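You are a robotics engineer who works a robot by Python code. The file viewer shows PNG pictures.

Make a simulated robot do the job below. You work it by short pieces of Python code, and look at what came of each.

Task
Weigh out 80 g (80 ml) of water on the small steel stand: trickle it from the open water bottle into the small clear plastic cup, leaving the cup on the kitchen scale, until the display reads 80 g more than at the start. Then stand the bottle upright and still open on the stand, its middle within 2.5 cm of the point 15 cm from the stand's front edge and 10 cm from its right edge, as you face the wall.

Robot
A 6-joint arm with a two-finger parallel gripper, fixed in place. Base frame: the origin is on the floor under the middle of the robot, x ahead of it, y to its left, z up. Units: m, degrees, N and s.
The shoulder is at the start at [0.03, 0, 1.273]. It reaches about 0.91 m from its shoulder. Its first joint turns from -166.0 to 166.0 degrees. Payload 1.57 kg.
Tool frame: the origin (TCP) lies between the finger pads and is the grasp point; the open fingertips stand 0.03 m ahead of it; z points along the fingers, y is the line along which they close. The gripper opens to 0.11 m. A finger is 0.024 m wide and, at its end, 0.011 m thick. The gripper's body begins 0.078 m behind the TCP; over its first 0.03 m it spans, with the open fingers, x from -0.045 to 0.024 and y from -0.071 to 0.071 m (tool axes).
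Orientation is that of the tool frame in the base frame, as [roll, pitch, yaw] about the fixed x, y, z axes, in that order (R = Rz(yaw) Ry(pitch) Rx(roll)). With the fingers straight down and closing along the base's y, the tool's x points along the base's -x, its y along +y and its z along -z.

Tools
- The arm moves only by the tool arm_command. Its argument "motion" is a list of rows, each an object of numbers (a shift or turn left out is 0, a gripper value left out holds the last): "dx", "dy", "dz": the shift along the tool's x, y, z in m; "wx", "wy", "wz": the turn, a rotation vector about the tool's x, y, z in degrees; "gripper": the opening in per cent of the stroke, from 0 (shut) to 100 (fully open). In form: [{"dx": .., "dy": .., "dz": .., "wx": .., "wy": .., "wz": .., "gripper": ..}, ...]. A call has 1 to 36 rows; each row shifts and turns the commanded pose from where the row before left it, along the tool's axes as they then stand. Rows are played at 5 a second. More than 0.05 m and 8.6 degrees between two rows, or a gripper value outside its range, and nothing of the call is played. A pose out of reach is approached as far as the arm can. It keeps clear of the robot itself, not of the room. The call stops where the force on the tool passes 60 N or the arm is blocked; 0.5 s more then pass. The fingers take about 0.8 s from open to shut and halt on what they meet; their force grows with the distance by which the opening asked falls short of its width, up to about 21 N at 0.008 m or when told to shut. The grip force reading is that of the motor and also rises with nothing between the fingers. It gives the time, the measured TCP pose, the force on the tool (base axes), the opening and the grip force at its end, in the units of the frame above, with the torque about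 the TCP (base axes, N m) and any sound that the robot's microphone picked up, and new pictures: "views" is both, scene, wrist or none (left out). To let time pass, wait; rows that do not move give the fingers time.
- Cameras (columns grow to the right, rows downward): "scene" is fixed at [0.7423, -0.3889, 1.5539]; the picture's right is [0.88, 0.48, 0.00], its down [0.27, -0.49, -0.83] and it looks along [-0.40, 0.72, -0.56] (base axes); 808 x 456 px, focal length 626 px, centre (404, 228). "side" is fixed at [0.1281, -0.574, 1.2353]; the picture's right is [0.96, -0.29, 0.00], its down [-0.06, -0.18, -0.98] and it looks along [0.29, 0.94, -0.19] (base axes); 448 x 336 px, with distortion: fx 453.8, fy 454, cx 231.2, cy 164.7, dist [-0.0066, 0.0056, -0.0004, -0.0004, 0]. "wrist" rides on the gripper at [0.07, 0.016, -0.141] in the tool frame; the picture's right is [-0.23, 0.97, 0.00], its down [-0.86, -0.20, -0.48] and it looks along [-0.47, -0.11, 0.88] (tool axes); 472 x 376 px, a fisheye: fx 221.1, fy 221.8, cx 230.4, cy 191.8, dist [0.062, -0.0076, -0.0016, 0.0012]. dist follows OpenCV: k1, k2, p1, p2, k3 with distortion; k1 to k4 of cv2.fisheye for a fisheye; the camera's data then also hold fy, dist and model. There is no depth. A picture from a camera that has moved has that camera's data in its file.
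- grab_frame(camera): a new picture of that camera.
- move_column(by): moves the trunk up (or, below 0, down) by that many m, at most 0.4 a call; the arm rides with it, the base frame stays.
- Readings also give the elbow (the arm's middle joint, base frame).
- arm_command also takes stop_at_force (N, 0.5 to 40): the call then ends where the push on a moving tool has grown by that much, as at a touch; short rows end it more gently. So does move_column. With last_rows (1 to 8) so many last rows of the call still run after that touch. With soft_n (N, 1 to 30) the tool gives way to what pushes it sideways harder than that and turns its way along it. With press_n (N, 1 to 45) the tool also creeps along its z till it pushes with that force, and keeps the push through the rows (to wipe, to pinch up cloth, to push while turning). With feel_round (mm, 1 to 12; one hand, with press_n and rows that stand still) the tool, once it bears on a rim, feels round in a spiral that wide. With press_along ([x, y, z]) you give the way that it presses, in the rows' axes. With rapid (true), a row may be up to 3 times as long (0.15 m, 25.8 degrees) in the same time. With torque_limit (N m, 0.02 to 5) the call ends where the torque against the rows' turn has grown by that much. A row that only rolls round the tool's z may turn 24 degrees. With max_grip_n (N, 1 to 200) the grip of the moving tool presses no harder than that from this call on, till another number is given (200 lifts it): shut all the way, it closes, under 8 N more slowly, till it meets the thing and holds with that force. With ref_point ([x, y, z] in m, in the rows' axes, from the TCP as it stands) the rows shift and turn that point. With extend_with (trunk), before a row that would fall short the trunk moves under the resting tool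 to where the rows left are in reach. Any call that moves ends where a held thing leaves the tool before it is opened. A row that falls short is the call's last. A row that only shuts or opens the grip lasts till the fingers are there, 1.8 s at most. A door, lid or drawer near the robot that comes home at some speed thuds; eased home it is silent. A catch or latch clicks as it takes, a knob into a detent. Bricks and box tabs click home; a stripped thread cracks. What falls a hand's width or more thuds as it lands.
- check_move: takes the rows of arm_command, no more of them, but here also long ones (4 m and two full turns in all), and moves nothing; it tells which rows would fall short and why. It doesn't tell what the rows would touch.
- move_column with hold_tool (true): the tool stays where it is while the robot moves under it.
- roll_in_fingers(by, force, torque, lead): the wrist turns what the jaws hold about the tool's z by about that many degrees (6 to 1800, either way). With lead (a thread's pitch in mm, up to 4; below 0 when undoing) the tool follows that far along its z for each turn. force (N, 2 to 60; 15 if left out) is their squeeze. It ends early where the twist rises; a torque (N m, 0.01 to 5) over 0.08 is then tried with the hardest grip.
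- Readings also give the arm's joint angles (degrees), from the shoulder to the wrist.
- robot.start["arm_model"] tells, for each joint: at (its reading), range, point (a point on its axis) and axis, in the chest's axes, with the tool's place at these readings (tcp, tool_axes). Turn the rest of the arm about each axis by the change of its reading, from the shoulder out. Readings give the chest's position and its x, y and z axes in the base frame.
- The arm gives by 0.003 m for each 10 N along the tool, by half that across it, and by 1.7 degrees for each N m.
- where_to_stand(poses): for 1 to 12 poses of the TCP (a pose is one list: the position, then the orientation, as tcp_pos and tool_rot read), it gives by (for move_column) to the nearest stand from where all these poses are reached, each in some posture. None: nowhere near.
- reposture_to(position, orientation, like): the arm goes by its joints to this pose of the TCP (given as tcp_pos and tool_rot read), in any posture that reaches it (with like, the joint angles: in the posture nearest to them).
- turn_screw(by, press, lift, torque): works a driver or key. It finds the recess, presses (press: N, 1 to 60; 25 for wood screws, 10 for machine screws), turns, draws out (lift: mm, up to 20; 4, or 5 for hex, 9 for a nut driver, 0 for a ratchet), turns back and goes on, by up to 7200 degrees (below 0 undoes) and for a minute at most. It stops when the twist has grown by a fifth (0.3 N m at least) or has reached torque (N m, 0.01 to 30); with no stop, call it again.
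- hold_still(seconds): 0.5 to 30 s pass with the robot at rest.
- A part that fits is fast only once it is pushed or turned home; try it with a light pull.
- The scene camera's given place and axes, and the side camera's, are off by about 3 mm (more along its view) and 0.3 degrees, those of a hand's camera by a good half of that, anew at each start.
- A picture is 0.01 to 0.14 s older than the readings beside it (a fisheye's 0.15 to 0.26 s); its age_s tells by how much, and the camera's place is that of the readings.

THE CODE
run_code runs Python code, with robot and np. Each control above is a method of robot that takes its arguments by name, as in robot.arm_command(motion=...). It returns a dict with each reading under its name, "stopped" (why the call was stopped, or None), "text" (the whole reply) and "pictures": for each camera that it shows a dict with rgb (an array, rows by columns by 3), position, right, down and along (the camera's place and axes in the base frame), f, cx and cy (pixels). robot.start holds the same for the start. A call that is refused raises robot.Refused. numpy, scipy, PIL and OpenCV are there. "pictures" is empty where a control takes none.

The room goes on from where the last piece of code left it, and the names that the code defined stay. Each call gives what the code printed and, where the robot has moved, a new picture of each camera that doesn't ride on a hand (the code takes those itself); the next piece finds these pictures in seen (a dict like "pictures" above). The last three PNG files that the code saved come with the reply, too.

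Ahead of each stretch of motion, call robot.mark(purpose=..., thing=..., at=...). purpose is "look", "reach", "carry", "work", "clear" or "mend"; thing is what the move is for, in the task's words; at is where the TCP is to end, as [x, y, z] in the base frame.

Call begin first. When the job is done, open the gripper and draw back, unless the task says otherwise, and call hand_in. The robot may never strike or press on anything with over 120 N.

Request:
begin()

```text
The code runs in /workdir/runs/start0.
clock: 0.0
tcp_pos: [0.1826, 0.4406, 1.196]
tool_rot: [179.9, 0.0, -180.0]
ft_force: [-1.2, 0.2, -0.4]
wrist_torque: [0.01, -0.02, 0.03]
gripper_width: 0.1097
finger_force: 0.1
joint angles: [-70.9, 24.7, 0.0, 96.0, -19.2, 69.6, 51.7]
elbow: [0.0861, 0.169, 1.5679]
trunk travel left (down, up): [-0.266, 0.324]
chest position: [-0.0, 0.0001, 1.2729]
chest axes: [[1.0, 0.0, 0.0], [0.0, 1.0, 0.0], [0.0, 0.0, 1.0]]
at 0 s; pictures: scene, side
```

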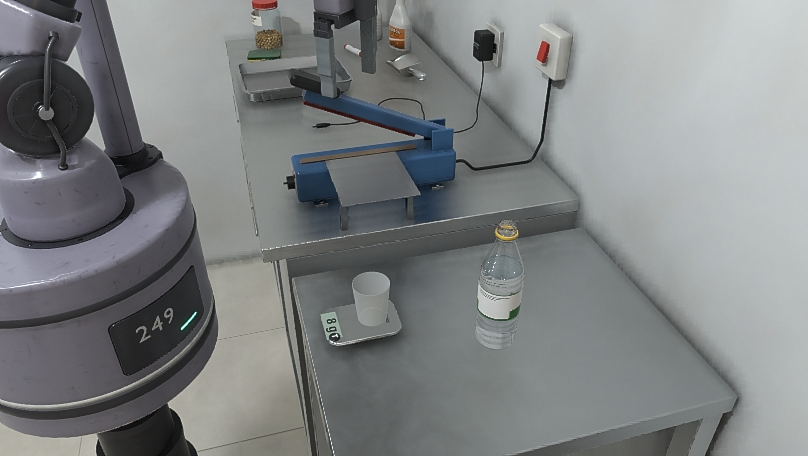

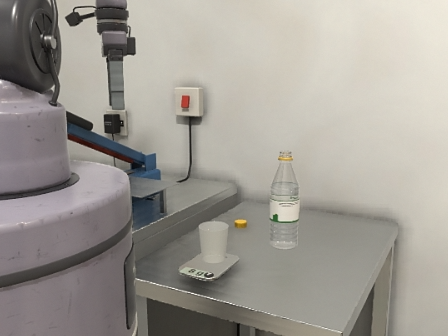

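```python
import cv2, json
from PIL import Image
s=robot.start
for k,v in s.items():
    if k not in('pictures',): print(k, v)
for c,p in s['pictures'].items():
    print(c,{k:(v if k!='rgb' else v.shape) for k,v in p.items()})
def save(img,name,scale=1,box=None):
    im=Image.fromarray(img)
    if box: im=im.crop(box)
    if scale!=1: im=im.resize((int(im.width*scale),int(im.height*scale)),Image.BICUBIC)
    im.save(name)
save(s['pictures']['scene']['rgb'],'a.png',3,(270,190,760,456))
save(s['pictures']['side']['rgb'],'b.png',4,(120,130,420,336))
r=robot.grab_frame(camera='wrist')
print(r['text'])
save(r['pictures']['wrist']['rgb'],'c.png',2)
```

```text
stopped None
text clock: 0.0
tcp_pos: [0.1826, 0.4406, 1.196]
tool_rot: [179.9, 0.0, -180.0]
ft_force: [-1.2, 0.2, -0.4]
wrist_torque: [0.01, -0.02, 0.03]
gripper_width: 0.1097
finger_force: 0.1
joint angles: [-70.9, 24.7, 0.0, 96.0, -19.2, 69.6, 51.7]
elbow: [0.0861, 0.169, 1.5679]
trunk travel left (down, up): [-0.266, 0.324]
chest position: [-0.0, 0.0001, 1.2729]
chest axes: [[1.0, 0.0, 0.0], [0.0, 1.0, 0.0], [0.0, 0.0, 1.0]]
clock 0.0
tcp_pos [0.1826, 0.4406, 1.196]
tool_rot [179.9, 0.0, -180.0]
ft_force [-1.2, 0.2, -0.4]
wrist_torque [0.01, -0.02, 0.03]
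gripper_width 0.1097
finger_force 0.1
joint angles [-70.9, 24.7, 0.0, 96.0, -19.2, 69.6, 51.7]
elbow [0.0861, 0.169, 1.5679]
trunk travel left (down, up) [-0.266, 0.324]
chest position [-0.0, 0.0001, 1.2729]
chest axes [[1.0, 0.0, 0.0], [0.0, 1.0, 0.0], [0.0, 0.0, 1.0]]
arm_model {'at': [-70.93, 24.71, 0.0, 96.04, -19.17, 69.62, 51.74], 'range': [[-164.0, 164.0], [-84.0, 118.0], [0.0, 0.0], [2.0, 147.0], [-164.0, 164.0], [-164.0, 164.0], [-172.0, 172.0]], 'point': [[0.03, 0.0, -0.1619], [0.03, 0.0, 0.0], [0.0441, 0.0407, 0.0935], [0.0877, 0.1669, 0.2965], [0.1223, 0.2669, 0.2761], [0.1828, 0.4419, 0.1659], [0.1828, 0.4419, 0.0959]], 'axis': [[0.0, 0.0, -1.0], [-0.9451, 0.3267, 0.0], [0.0, 0.0, 0.0], [-0.9451, 0.3267, 0.0], [0.2808, 0.8122, -0.5113], [-0.6801, 0.5361, -0.5002], [0.0, 0.0, -1.0]], 'slides': [False, False, False, False, False, False, False], 'tcp': [0.1828, 0.4419, -0.0771], 'tool_axes': [[-1.0, -0.0002, 0.0], [-0.0002, 1.0, 0.0], [0.0, 0.0, -1.0]]}
scene {'position': array([ 0.7423, -0.3889,  1.5539]), 'right': array([0.8768, 0.4808, 0.    ]), 'down': array([ 0.2709, -0.4941, -0.8261]), 'along': array([-0.3972,  0.7244, -0.5635]), 'f': 626.4, 'cx': 404.0, 'cy': 228.0, 'age_s': 0.092, 'rgb': (456, 808, 3)}
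wrist {'position': array([0.1126, 0.4592, 1.3383]), 'right': array([0.2269, 0.9739, 0.001 ]), 'down': array([ 0.8556, -0.1998,  0.4776]), 'along': array([ 0.4653, -0.1075, -0.8786]), 'f': 221.1, 'cx': 230.4, 'cy': 191.8, 'fy': 221.8, 'dist': array([ 0.062 , -0.0076, -0.0016,  0.0012]), 'model': 'fisheye', 'age_s': 0.163, 'rgb': (376, 472, 3)}
side {'position': array([ 0.1281, -0.574 ,  1.2353]), 'right': array([ 0.9555, -0.2948,  0.    ]), 'down': array([-0.0571, -0.185 , -0.9811]), 'along': array([ 0.2893,  0.9375, -0.1936]), 'f': 453.8, 'cx': 231.2, 'cy': 164.7, 'fy': 454.0, 'dist': array([-0.0066,  0.0056, -0.0004, -0.0004,  0.    ]), 'model': 'radial', 'age_s': 0.067, 'rgb': (336, 448, 3)}
taken
at 0 s; pictures: a.png, b.png, c.png
```

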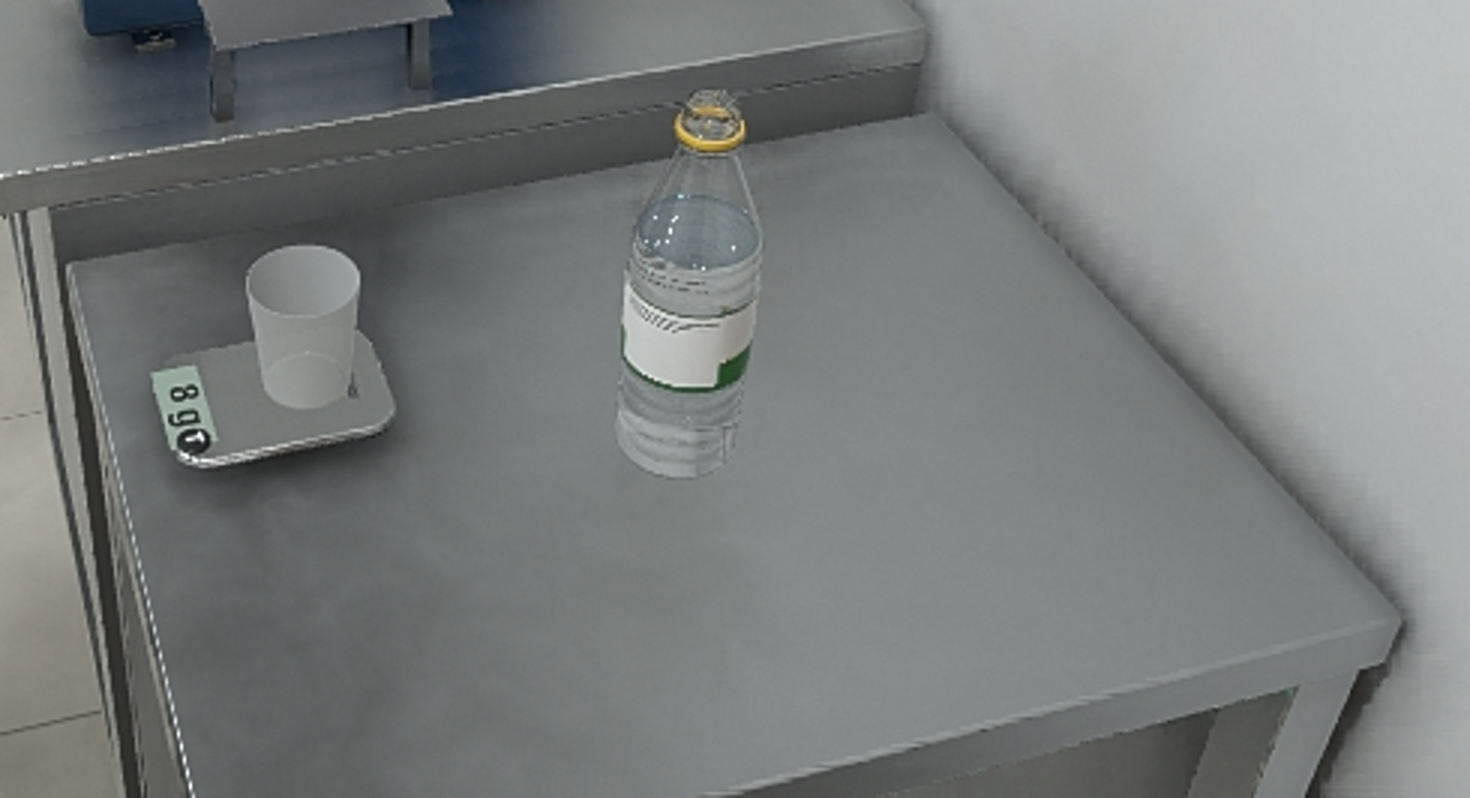

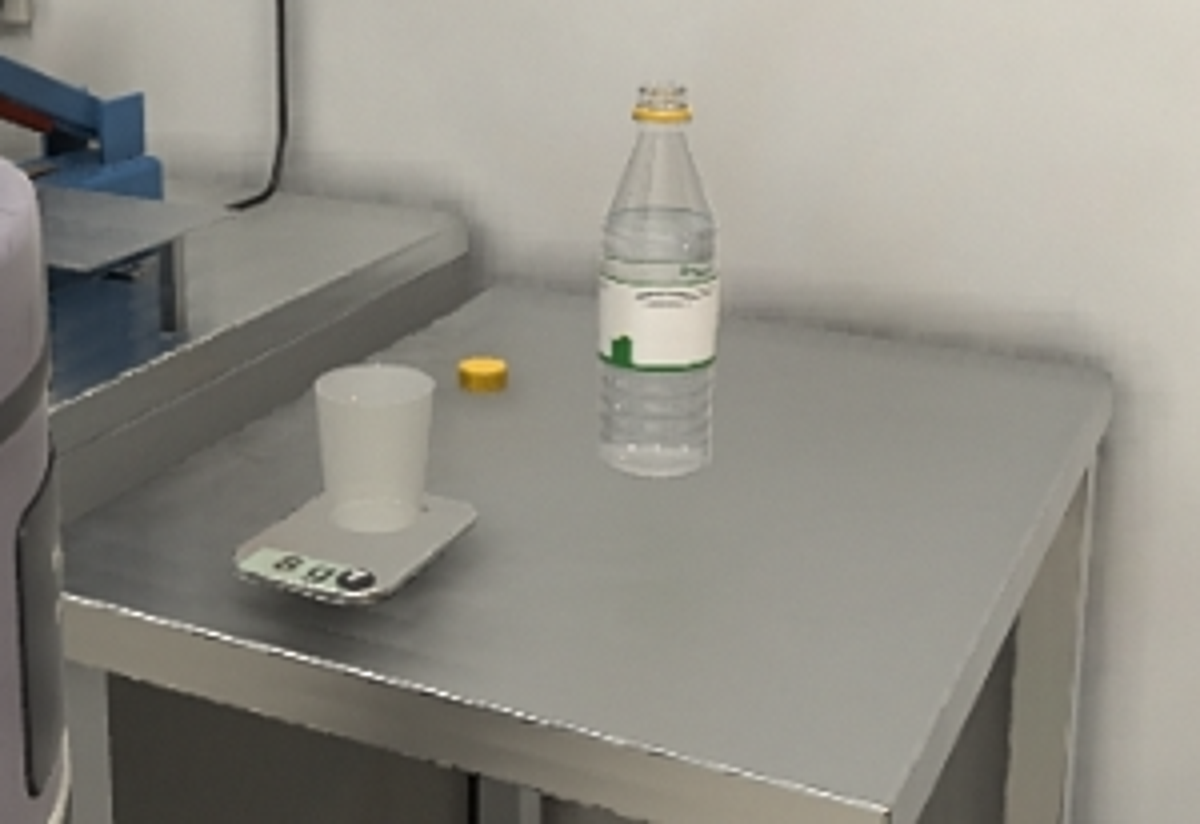

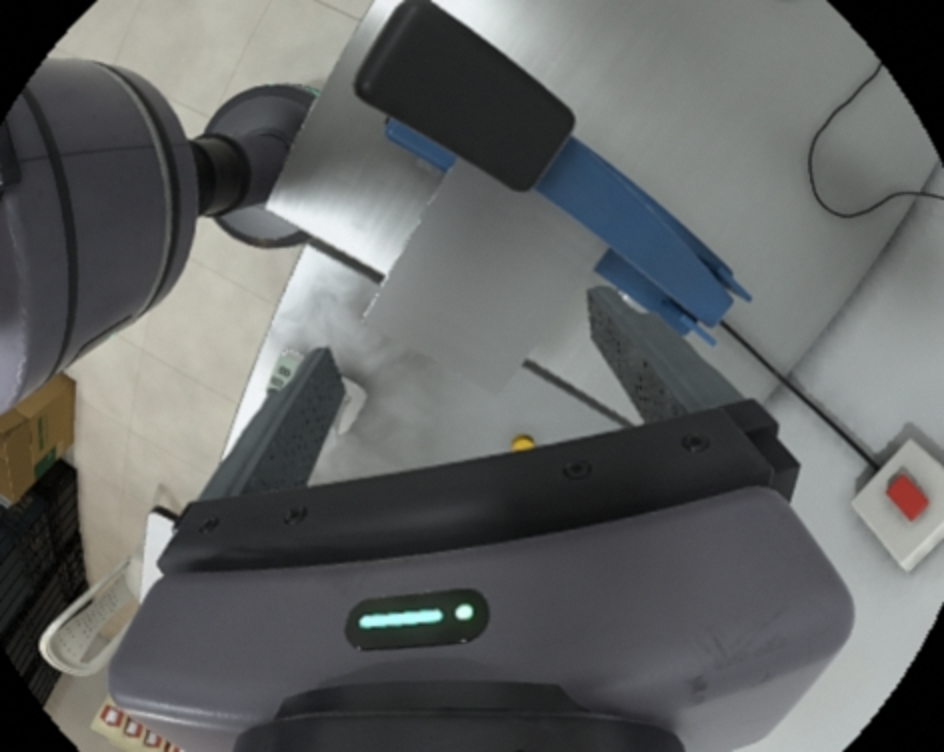

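```python
from scipy.spatial.transform import Rotation as Rot
from scipy.optimize import least_squares
P=dict(s['pictures'])
def avg(cam,n=8):
    a=[robot.grab_frame(camera=cam)['pictures'][cam] for i in range(n)]
    p=dict(a[-1]); p['rgb']=np.clip(np.mean([x['rgb'].astype(float) for x in a],0)+.5,0,255).astype(np.uint8)
    return p
def Kof(p): return np.array([[p['f'],0,p['cx']],[0,p.get('fy',p['f']),p['cy']],[0,0,1.]])
def Rof(p): return np.array([p['right'],p['down'],p['along']],float)
def ray(p,u,v):
    pt=np.array([[[u,v]]],float)
    if p.get('model')=='fisheye': x=cv2.fisheye.undistortPoints(pt,Kof(p),np.array(p['dist'],float))[0,0]
    elif 'dist' in p: x=cv2.undistortPoints(pt,Kof(p),np.array(p['dist'],float))[0,0]
    else: x=[(u-p['cx'])/p['f'],(v-p['cy'])/p['f']]
    d=Rof(p).T@np.array([x[0],x[1],1.]); return np.array(p['position'],float),d/np.linalg.norm(d)
def proj(p,X):
    X=np.atleast_2d(np.array(X,float)); c=(X-p['position'])@Rof(p).T
    if p.get('model')=='fisheye': return cv2.fisheye.projectPoints(c[None],np.zeros(3),np.zeros(3),Kof(p),np.array(p['dist'],float))[0][0]
    return cv2.projectPoints(c,np.zeros(3),np.zeros(3),Kof(p),np.array(p.get('dist',np.zeros(5)),float))[0][:,0]
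def tri(*obs):
    A=np.zeros((3,3));b=np.zeros(3);rs=[ray(*o) for o in obs]
    for o,d in rs:
        M=np.eye(3)-np.outer(d,d);A+=M;b+=M@o
    X=np.linalg.solve(A,b)
    return X,[float(np.linalg.norm(np.cross(X-o,d))) for o,d in rs]
def onz(p,u,v,z):
    o,d=ray(p,u,v); return o+d*(z-o[2])/d[2]
SC=avg('scene');SD=avg('side')
def zoom(p,box,k,name,pts=None,grid=10):
    img=p['rgb'][box[1]:box[3],box[0]:box[2]]
    im=cv2.resize(img,None,fx=k,fy=k,interpolation=cv2.INTER_CUBIC).copy()
    if grid:
        for u in range((box[0]//grid+1)*grid,box[2],grid):
            x=int((u-box[0]+.5)*k); cv2.line(im,(x,0),(x,8),(255,0,0),1); cv2.putText(im,str(u),(x-12,20),0,.35,(255,0,0),1)
        for v in range((box[1]//grid+1)*grid,box[3],grid):
            y=int((v-box[1]+.5)*k); cv2.line(im,(0,y),(8,y),(255,0,0),1); cv2.putText(im,str(v),(10,y+4),0,.35,(255,0,0),1)
    if pts is not None:
        for u,v in proj(p,pts):
            if abs(u)<5000 and abs(v)<5000: cv2.circle(im,(int((u-box[0]+.5)*k),int((v-box[1]+.5)*k)),1,(255,0,255),-1)
    if name: Image.fromarray(im).save(name)
    return im
zoom(SC,(460,210,540,360),8,'a.png')
zoom(SD,(250,140,320,260),9,'b.png')
zoom(SC,(305,260,415,355),10,'c.png')
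print(robot.grab_frame(camera='side')['text'])
print('back right corner',tri((SC,737,397),(SD,397.5,224)))
print('back left',tri((SC,580,227.5),(SD,244,201)))
print('ring',tri((SC,506.5,233),(SD,285,158)))
print('cup top',tri((SC,370.5,283),(SD,213.5,225.5)))
print('T',tri((SC,334,336.5),(SD,208,274)))
```

```text
taken
back right corner (array([0.86688722, 0.36318653, 0.85837218]), [0.00253856172684943, 0.0025385617268494374])
back left (array([0.55467224, 0.67215142, 0.86215423]), [0.002724618340638164, 0.0027246183406381217])
ring (array([0.52230031, 0.30743574, 1.0592127 ]), [0.001998190683350517, 0.0019981906833508325])
cup top (array([0.34240151, 0.23420092, 0.95021759]), [0.0009565529366594131, 0.0009565529366591839])
T (array([0.31458082, 0.1690611 , 0.88202358]), [0.0015255859607951703, 0.0015255859607950617])
at 0 s; pictures: a.png, b.png, c.png
```

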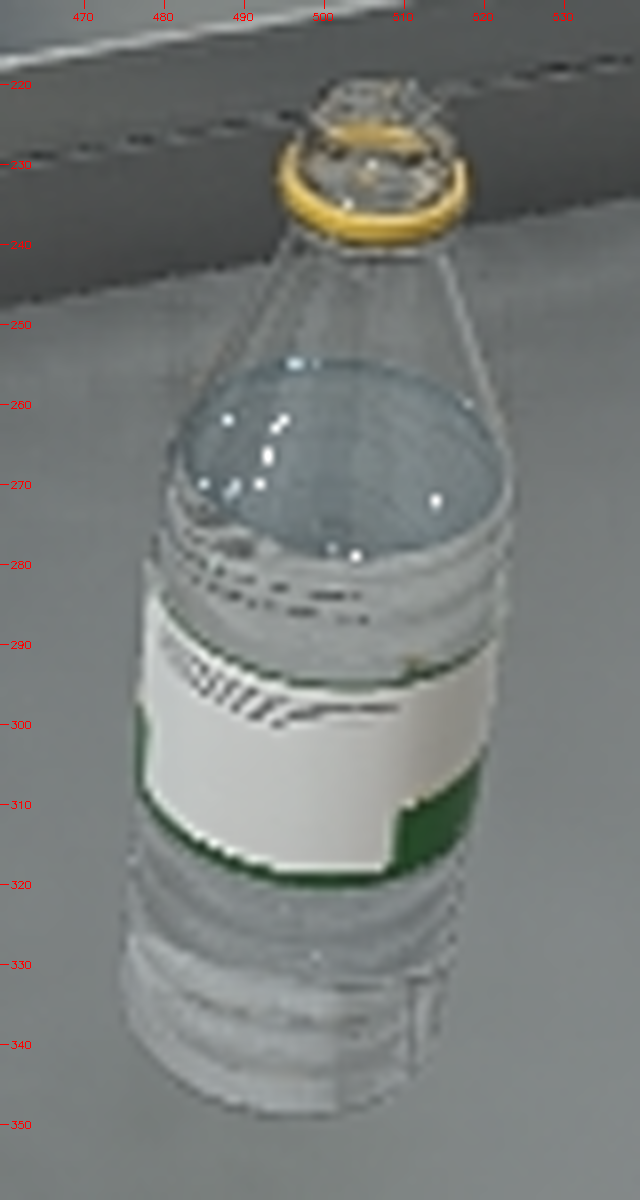

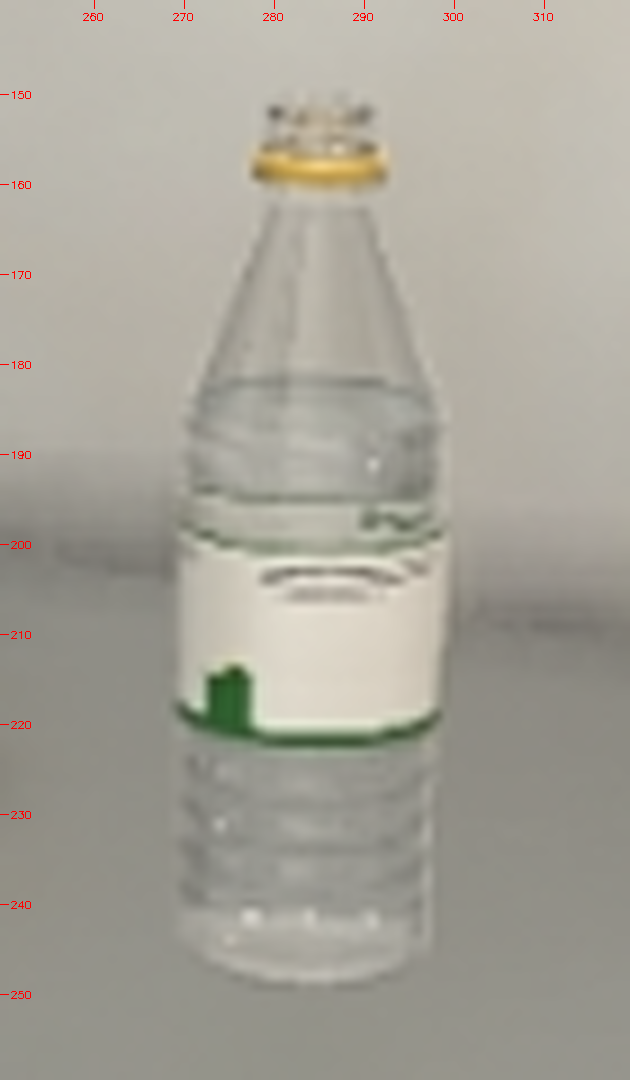

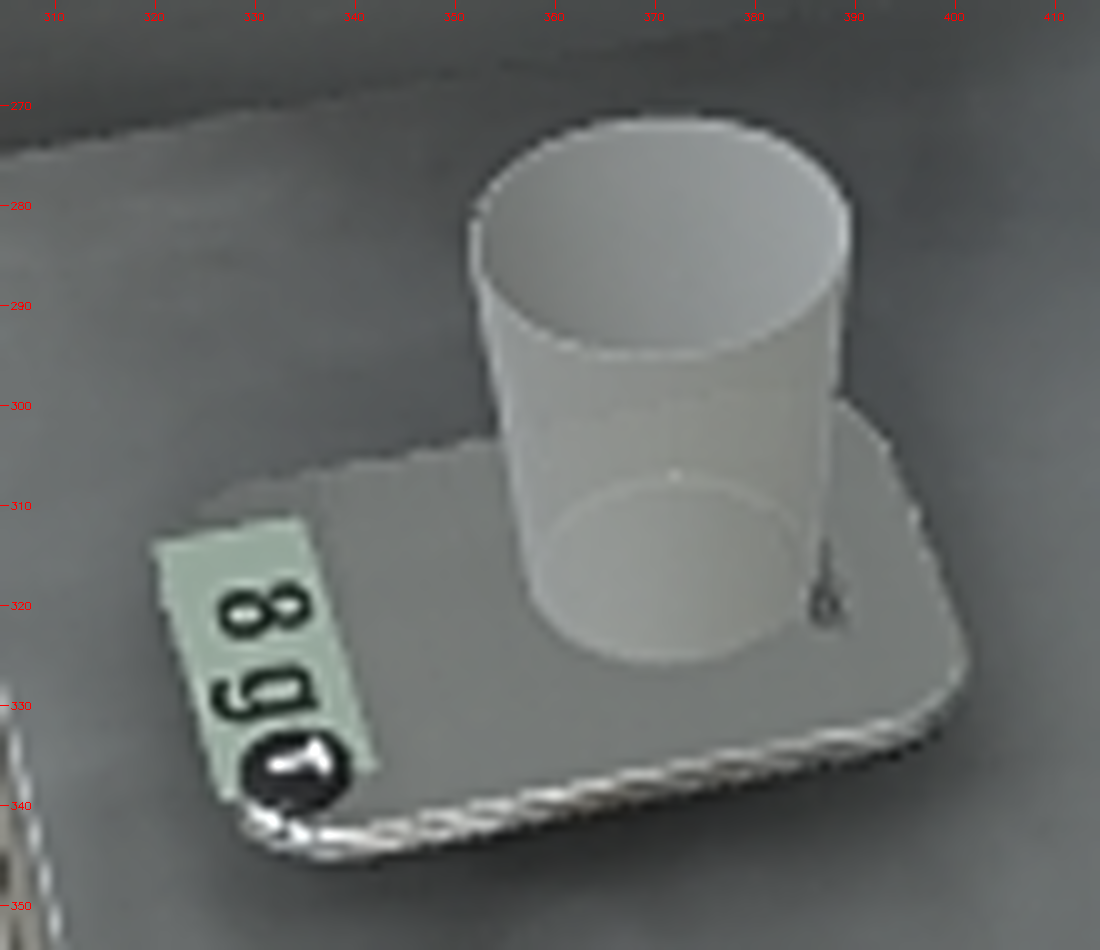

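```python
a=[zoom(SC,b,10,None) for b in [(715,380,755,420),(560,208,600,248),(275,260,315,300)]]
b=[zoom(SD,b,10,None) for b in [(375,205,415,245),(225,182,265,222),(320,296,360,336)]]
Image.fromarray(np.vstack([np.hstack(a),np.hstack(b)])).save('a.png')
zoom(SD,(165,210,255,295),11,'b.png')
zoom(SC,(280,330,760,456),3,'c.png',grid=20)
```

```text
at 0 s; pictures: a.png, b.png, c.png
```

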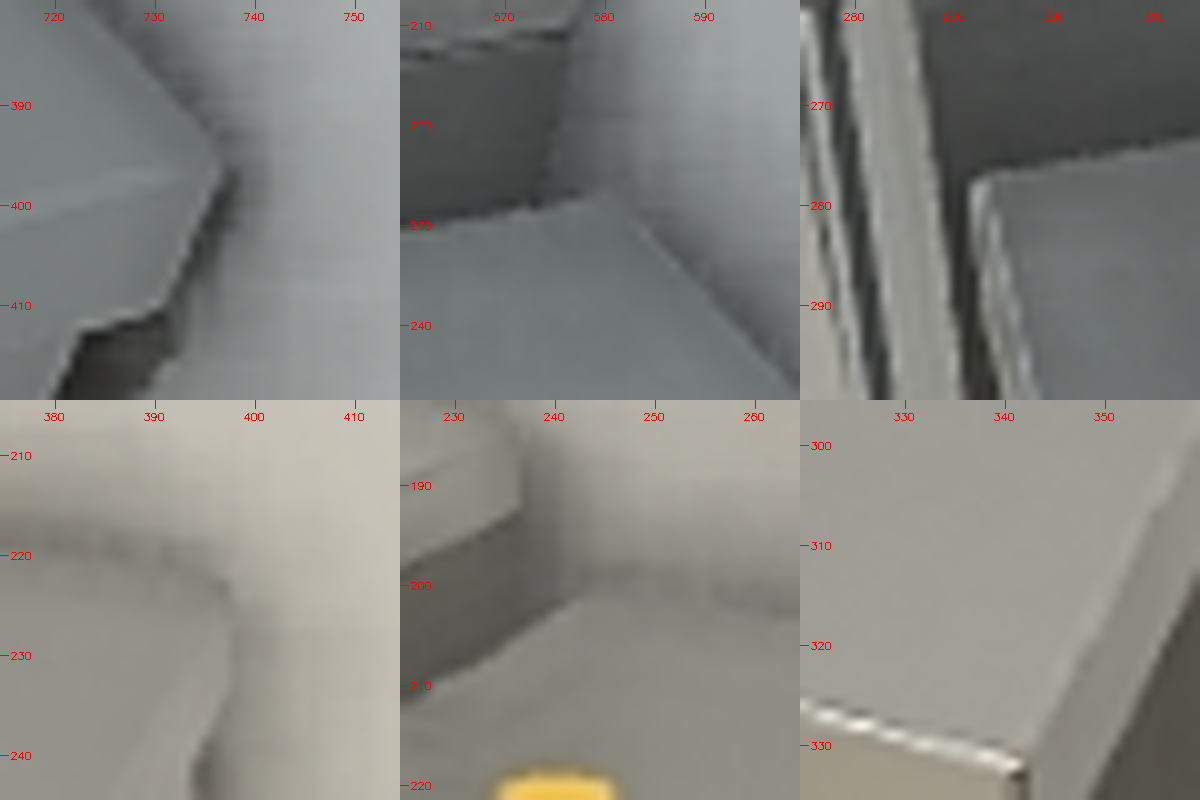

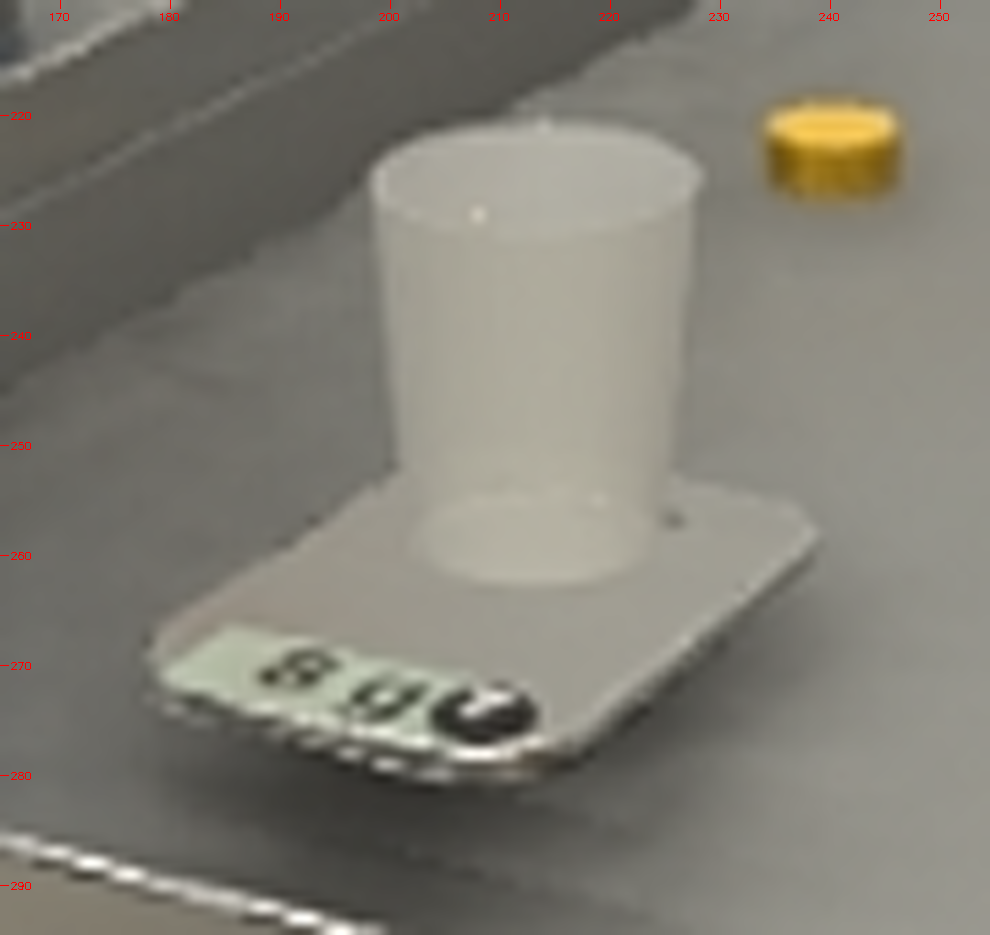

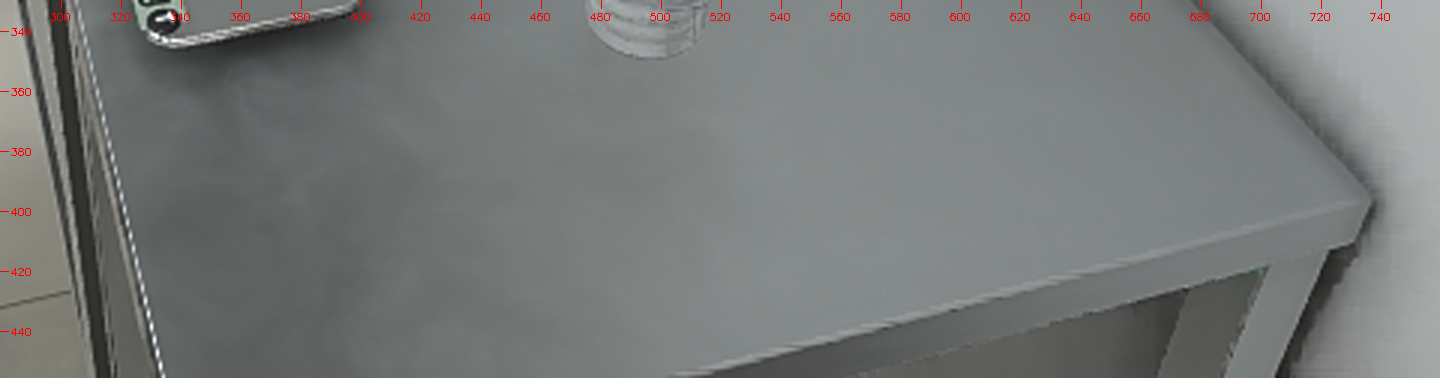

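```python
np.set_printoptions(precision=4,suppress=True,linewidth=150)
for z in (0.855,0.86,0.865):
    print(z)
    print(' BR',onz(SC,737,396,z),onz(SD,397.5,224.5,z))
    print(' BL',onz(SC,580.5,226.7,z),onz(SD,243.5,200.7,z))
    print(' FL',onz(SC,292,277.5,z),' FR',onz(SD,341.8,332,z))
    print(' front',onz(SC,333.5,455,z),onz(SD,165,285.7,z),' right',onz(SC,505,455,z))
    print(' bottle base',onz(SC,495.5,335,z),onz(SD,283.5,244,z))
    print(' cap',onz(SD,240.3,225.5,z))
print('ring',tri((SC,506.2,232.2),(SD,285,158)))
print('cup top',tri((SC,370.6,283.1),(SD,213.4,225.8)))
print('cup bot',tri((SC,371.6,316.3),(SD,213.2,258.3)))
print('T',tri((SC,334.1,336.6),(SD,208.6,274.3)))
print('mark',tri((SC,387,320),(SD,225.8,256.7)))
print('disp',tri((SC,334.5,311),(SD,185.5,266.3)))
```

```text
0.855
 BR [0.8683 0.3656 0.855 ] [0.8726 0.3735 0.855 ]
 BL [0.5548 0.6821 0.855 ] [0.5634 0.7079 0.855 ]
 FL [0.1503 0.2773 0.855 ]  FR [ 0.4713 -0.0285  0.855 ]
 front [0.4202 0.009  0.855 ] [0.2406 0.2038 0.855 ]  right [0.6146 0.1156 0.855 ]
 bottle base [0.5213 0.3156 0.855 ] [0.5339 0.3335 0.855 ]
 cap [0.4801 0.487  0.855 ]
0.86
 BR [0.8674 0.3602 0.86  ] [0.8628 0.3611 0.86  ]
 BL [0.5562 0.6745 0.86  ] [0.5577 0.691  0.86  ]
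 FL [0.1546 0.2726 0.86  ]  FR [ 0.4668 -0.0357  0.86  ]
 front [0.4225 0.0061 0.86  ] [0.2391 0.1936 0.86  ]  right [0.6155 0.112  0.86  ]
 bottle base [0.5228 0.3105 0.86  ] [0.5285 0.3216 0.86  ]
 cap [0.4755 0.4731 0.86  ]
0.865
 BR [0.8665 0.3548 0.865 ] [0.853  0.3486 0.865 ]
 BL [0.5575 0.6668 0.865 ] [0.552  0.6742 0.865 ]
 FL [0.1588 0.2678 0.865 ]  FR [ 0.4623 -0.0428  0.865 ]
 front [0.4248 0.0033 0.865 ] [0.2376 0.1834 0.865 ]  right [0.6164 0.1084 0.865 ]
 bottle base [0.5244 0.3055 0.865 ] [0.5232 0.3096 0.865 ]
 cap [0.4708 0.4591 0.865 ]
ring (array([0.5219, 0.3076, 1.0597]), [0.001407504206843799, 0.0014075042068438996])
cup top (array([0.3423, 0.2347, 0.9495]), [0.0008807651790447717, 0.0008807651790448579])
cup bot (array([0.3417, 0.2346, 0.8825]), [0.001417965603334135, 0.0014179656033341777])
T (array([0.3153, 0.1685, 0.882 ]), [0.00106774756252541, 0.0010677475625254706])
mark (array([0.3679, 0.2383, 0.882 ]), [0.0004409052119294562, 0.00044090521192940627])
disp (array([0.2828, 0.2176, 0.881 ]), [0.0009362407470583802, 0.0009362407470584291])
at 0 s; pictures: none, as the robot has not moved
```

```python
AM=s['arm_model']; Q0=np.array(AM['at']); RNG=np.array(AM['range']); IDX=[0,1,3,4,5,6]
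def fk(q,chest=1.2729):
    R=np.eye(3);t=np.array([0,0,chest]);pts=[]
    for i in range(7):
        p=np.array(AM['point'][i]);a=np.array(AM['axis'][i])
        pts.append(R@p+t)
        if np.linalg.norm(a)>0:
            Ri=Rot.from_rotvec(a/np.linalg.norm(a)*np.radians(q[i]-Q0[i])).as_matrix()
            t=t+R@(p-Ri@p);R=R@Ri
    return R@np.array(AM['tcp'])+t, R@np.array(AM['tool_axes']).T, np.array(pts)
def ik(p,R,q0,chest=1.2729):
    def f(x):
        q=np.zeros(7);q[IDX]=x;pp,RR,_=fk(q,chest)
        return np.r_[(pp-p)*5,Rot.from_matrix(RR@R.T).as_rotvec()]
    r=least_squares(f,np.array(q0,float)[IDX],method='lm')
    q=np.zeros(7);q[IDX]=r.x;return q,np.linalg.norm(r.fun)
def Rg(phi,pitch=0):
    a=np.radians(phi);b=np.radians(pitch)
    z=np.array([np.cos(a)*np.cos(b),np.sin(a)*np.cos(b),-np.sin(b)]);y=np.array([np.sin(a),-np.cos(a),0]);return np.c_[np.cross(y,z),y,z]
def circ(c,r,n=40,R=np.eye(3)):
    a=np.linspace(0,2*np.pi,n,endpoint=False);return np.array(c)+(np.c_[np.cos(a),np.sin(a),0*a]*r)@R.T
ZT=0.863;B0=np.array([0.522,0.3076,ZT]);CUP=np.array([0.342,0.2347,0.9495])
prof=[(0.002,0.029),(0.063,0.0325),(0.11,0.0325),(0.137,0.0305),(0.188,0.012),(0.1967,0.016),(0.212,0.012)]
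pts=np.vstack([circ(B0+[0,0,h],r) for h,r in prof]+[circ(CUP,0.0285),circ([CUP[0],CUP[1],0.8825],0.0225)])
a=zoom(SC,(460,210,540,360),7,None,pts);b=zoom(SD,(250,145,320,250),10,None,pts)
Image.fromarray(np.hstack([a,b])).save('a.png')
p,R,J=fk(Q0);print(p,J)
line=np.vstack([np.linspace(a,b,30) for a,b in zip(J,list(J[1:])+[p])])
zoom(SC,(0,0,808,456),1.5,'b.png',np.vstack([line,circ([0,0,1.1],0.15,100)]),grid=50)
zoom(SD,(0,0,448,336),2,'c.png',np.vstack([line,circ([0,0,1.1],0.15,100)]),grid=50)
```

```text
[0.1828 0.4419 1.1958] [[0.03   0.     1.111 ]
 [0.03   0.     1.2729]
 [0.0441 0.0407 1.3664]
 [0.0877 0.1669 1.5694]
 [0.1223 0.2669 1.549 ]
 [0.1828 0.4419 1.4388]
 [0.1828 0.4419 1.3688]]
at 0 s; pictures: a.png, b.png, c.png
```

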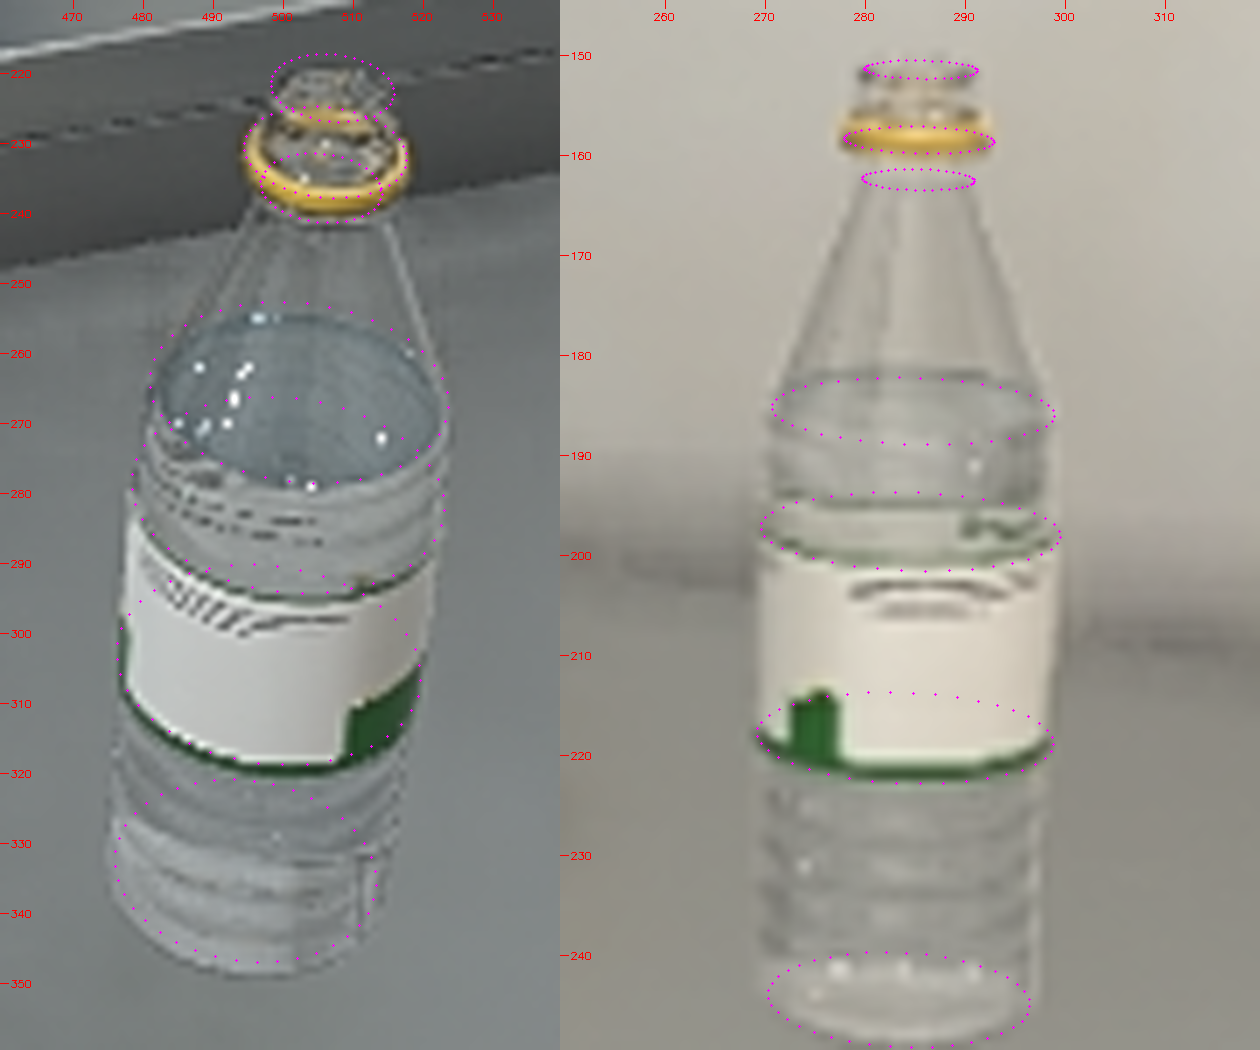

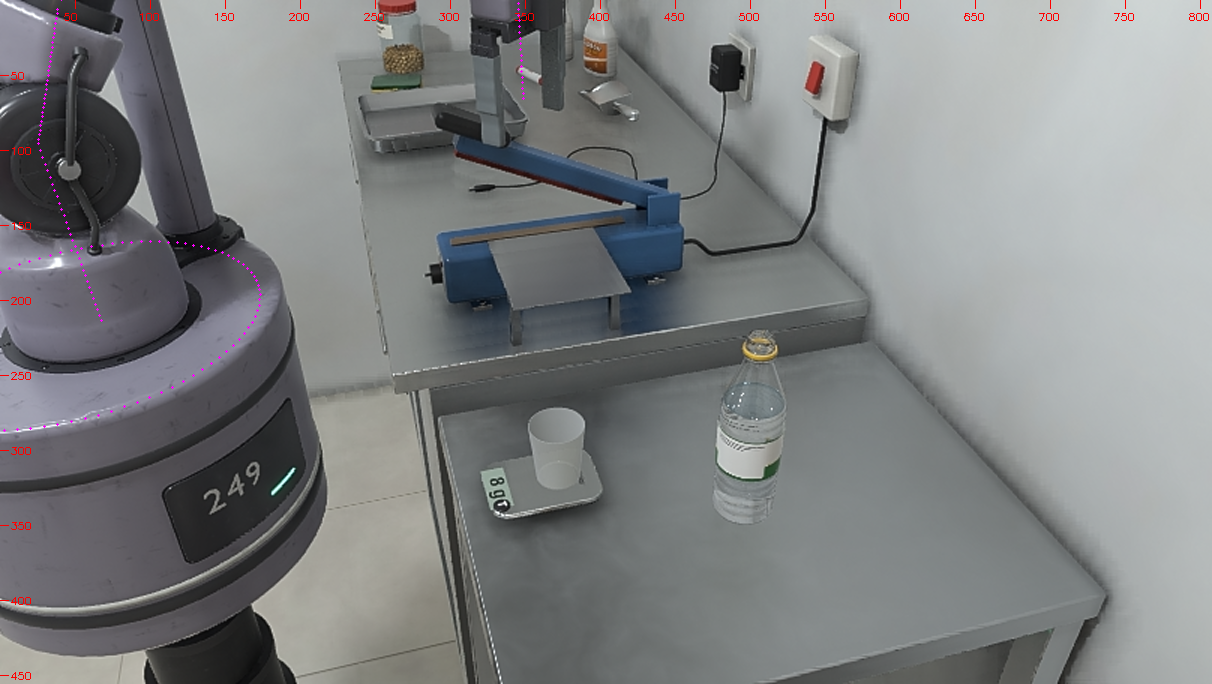

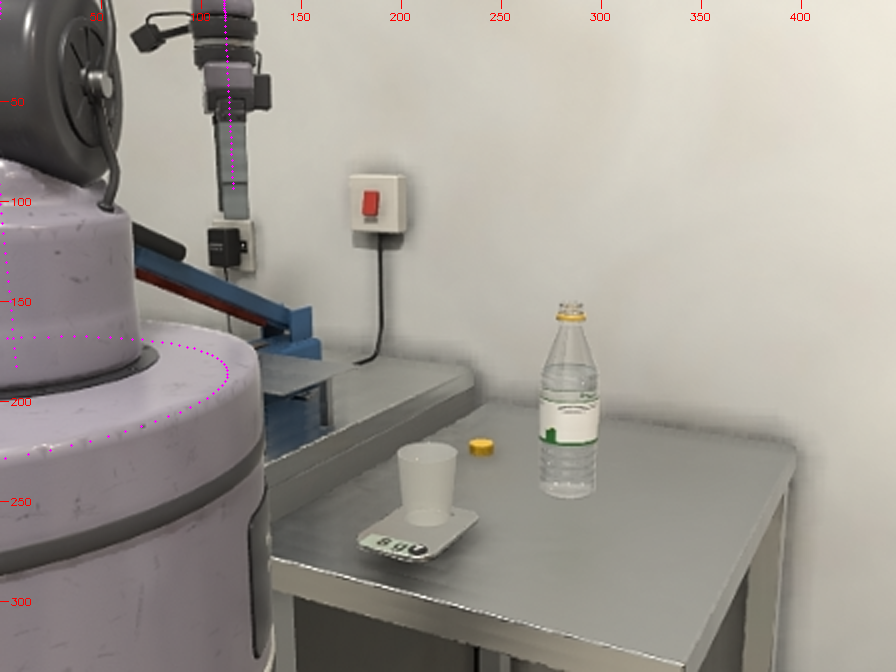

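```python
HB=0.212;RL=0.011
hs=np.array([0,0.008,0.125,0.137,0.188,0.212]);rs=np.array([0.026,0.031,0.0315,0.030,0.011,0.011])
zz=np.linspace(0,HB,849);rr=np.interp(zz,hs,rs)
def vol(th,head=0):
    t=np.radians(th)
    # height rel. lip: (z-HB)cos t -(x-RL) sin t <= head
    x0=RL+((zz-HB)*np.cos(t)-head)/np.sin(t); c=np.clip(x0/rr,-1,1)
    A=rr**2*(np.arccos(c)-c*np.sqrt(1-c*c));return np.trapezoid(A,zz)*1e6, np.trapezoid(A*zz,zz)/np.trapezoid(A,zz)
V0=np.trapezoid((np.pi*rr**2)[zz<0.137],zz[zz<0.137])*1e6;print('V0',V0,'cap',np.trapezoid(np.pi*rr**2,zz)*1e6)
for th in range(56,92,2): print(th,np.round(vol(th),3),round(vol(th,0.003)[0]))
DISP=np.array([0.293,0.197,0.882])
def segdist(a,b,c,d):
    A=np.linspace(a,b,60);C=np.linspace(c,d,200);return np.min(np.linalg.norm(A[:,None]-C[None],axis=2))
def pourpose(psi,rel,th,lip,hg=0.088,pitch=0):
    # psi: heading of the pour; hand heading = psi-rel when upright
    d=np.array([np.cos(np.radians(psi)),np.sin(np.radians(psi)),0]);ax=np.cross([0,0,1],d)
    T=Rot.from_rotvec(ax*np.radians(th)).as_matrix()
    return np.array(lip)-T@(d*RL+[0,0,HB-hg]),T@Rg(psi-rel,pitch),T
def gpts(p,R):
    L=[[x,y,z] for x in(-.045,.024) for y in(-.071,.071) for z in(-.078,-.108)]+[[x,y,.03] for x in(-.012,.012) for y in(-.045,.045)]
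    return p+np.array(L)@R.T
def los(q,p,R,cam,chest=1.2729):
    _,_,J=fk(q,chest);c=cam['position'];W=J[5]
    return min(segdist(J[1],J[3],DISP,c)-.06,segdist(J[3],W,DISP,c)-.055,segdist(W,p-R[:,2]*.08,DISP,c)-.05,segdist(p-R[:,2]*.09-R[:,1]*.06,p-R[:,2]*.09+R[:,1]*.06,DISP,c)-.035,segdist(p+R@[.07,.016,-.141],p+R@[0.07,0.016,-.16],DISP,c)-.025)
for psi in (135,150,165,180,195,210,225):
  for rel in (90,70,55):
    p,R,T=pourpose(psi,rel,75,CUP+[0,0,.03])
    W=p-R[:,2]*.243
    q,e=ik(p,R,[-np.degrees(np.arctan2(W[1],W[0]-.03)),50,0,100,-60,-80,0])
    print(psi,rel,'W',W,'q',q.round(),round(e,4),'low',gpts(p,R)[:,2].min().round(3),'los',round(los(q,p,R,SC),3),round(los(q,p,R,SD),3))
```

```text
V0 414.372039393413 cap 496.3560096168906
56 [489.745   0.083] 492
58 [488.786   0.082] 492
60 [487.329   0.082] 491
62 [484.893   0.082] 490
64 [481.106   0.081] 488
66 [475.87   0.08] 484
68 [469.037   0.079] 479
70 [460.27    0.078] 472
72 [449.023   0.077] 463
74 [434.452   0.075] 451
76 [415.218   0.074] 435
78 [389.097   0.072] 413
80 [353.7     0.071] 382
82 [311.814   0.071] 343
84 [266.822   0.072] 299
86 [220.63    0.073] 253
88 [174.682   0.075] 206
90 [130.34    0.078] 161
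135 90 W [ 0.2569 -0.0238  0.958 ] q [   6.   87.    0.  121.   -3. -137.  134.] 0.0 low 0.878 los -0.026 -0.036
135 70 W [ 0.2825 -0.0287  1.0383] q [   6.   72.    0.  130.  -22. -100.  119.] 0.0 low 0.904 los -0.033 0.008
135 55 W [ 0.3135 -0.0183  1.0927] q [  4.  61.   0. 132. -32. -75. 117.] 0.0 low 0.903 los -0.048 0.054
150 90 W [ 0.3267 -0.0371  0.958 ] q [   7.   84.    0.  111.  -28. -118.  131.] 0.0 low 0.878 los -0.002 0.029
150 70 W [ 0.3526 -0.0351  1.0383] q [  6.  70.   0. 119. -43. -87. 123.] 0.0 low 0.904 los -0.023 0.065
150 55 W [ 0.3799 -0.017   1.0927] q [  3.  61.   0. 120. -55. -66. 126.] 0.0 low 0.903 los -0.047 0.093
165 90 W [ 0.3976 -0.0318  0.958 ] q [   5.   83.    0.   99.  -44. -110.  138.] 0.0 low 0.878 los -0.009 0.08
165 70 W [ 0.4221 -0.0232  1.0383] q [  3.  71.   0. 106. -61. -83. 134.] 0.0 low 0.904 los -0.015 0.117
165 55 W [0.4438 0.0014 1.0927] q [ -0.  63.   0. 107. -74. -66. 138.] 0.0 low 0.903 los -0.052 0.129
180 90 W [ 0.4646 -0.0083  0.958 ] q [   1.   85.    0.   85.  -56. -110.  150.] 0.0 low 0.878 los -0.034 0.119
180 70 W [0.4861 0.0064 1.0383] q [ -1.  74.   0.  92. -74. -86. 147.] 0.0 low 0.904 los -0.041 0.144
180 55 W [0.5007 0.0356 1.0927] q [ -4.  66.   0.  94. -88. -71. 151.] 0.0 low 0.903 los -0.001 0.157
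195 90 W [0.5233 0.0317 0.958 ] q [  -4.   90.    0.   69.  -62. -115.  165.] 0.0 low 0.878 los -0.035 0.143
195 70 W [0.5403 0.0514 1.0383] q [ -6.  78.   0.  76. -83. -94. 159.] 0.0 low 0.904 los 0.008 0.162
195 55 W [0.5468 0.0835 1.0927] q [ -9.  71.   0.  80. -98. -81. 162.] 0.0 low 0.903 los 0.051 0.177
210 90 W [0.5697 0.0856 0.958 ] q [  -9.   96.    0.   49.  -62. -127.  183.] 0.0 low 0.878 los -0.004 0.153
210 70 W [0.581  0.109  1.0383] q [ -11.   84.    0.   60.  -87. -106.  172.] 0.0 low 0.904 los 0.049 0.173
210 55 W [0.579  0.1417 1.0927] q [ -14.   76.    0.   65. -102.  -93.  171.] 0.0 low 0.903 los 0.094 0.187
225 90 W [0.6005 0.1496 0.958 ] q [ -15.  112.    0.   13.  -46. -151.  219.] 0.0154 low 0.878 los -0.008 0.113
225 70 W [0.6054 0.1752 1.0383] q [ -17.   92.    0.   40.  -84. -124.  188.] 0.0 low 0.904 los 0.074 0.181
225 55 W [0.595  0.2062 1.0927] q [ -20.   82.    0.   51. -103. -107.  179.] 0.0 low 0.903 los 0.126 0.191
at 0 s; pictures: none, as the robot has not moved
```

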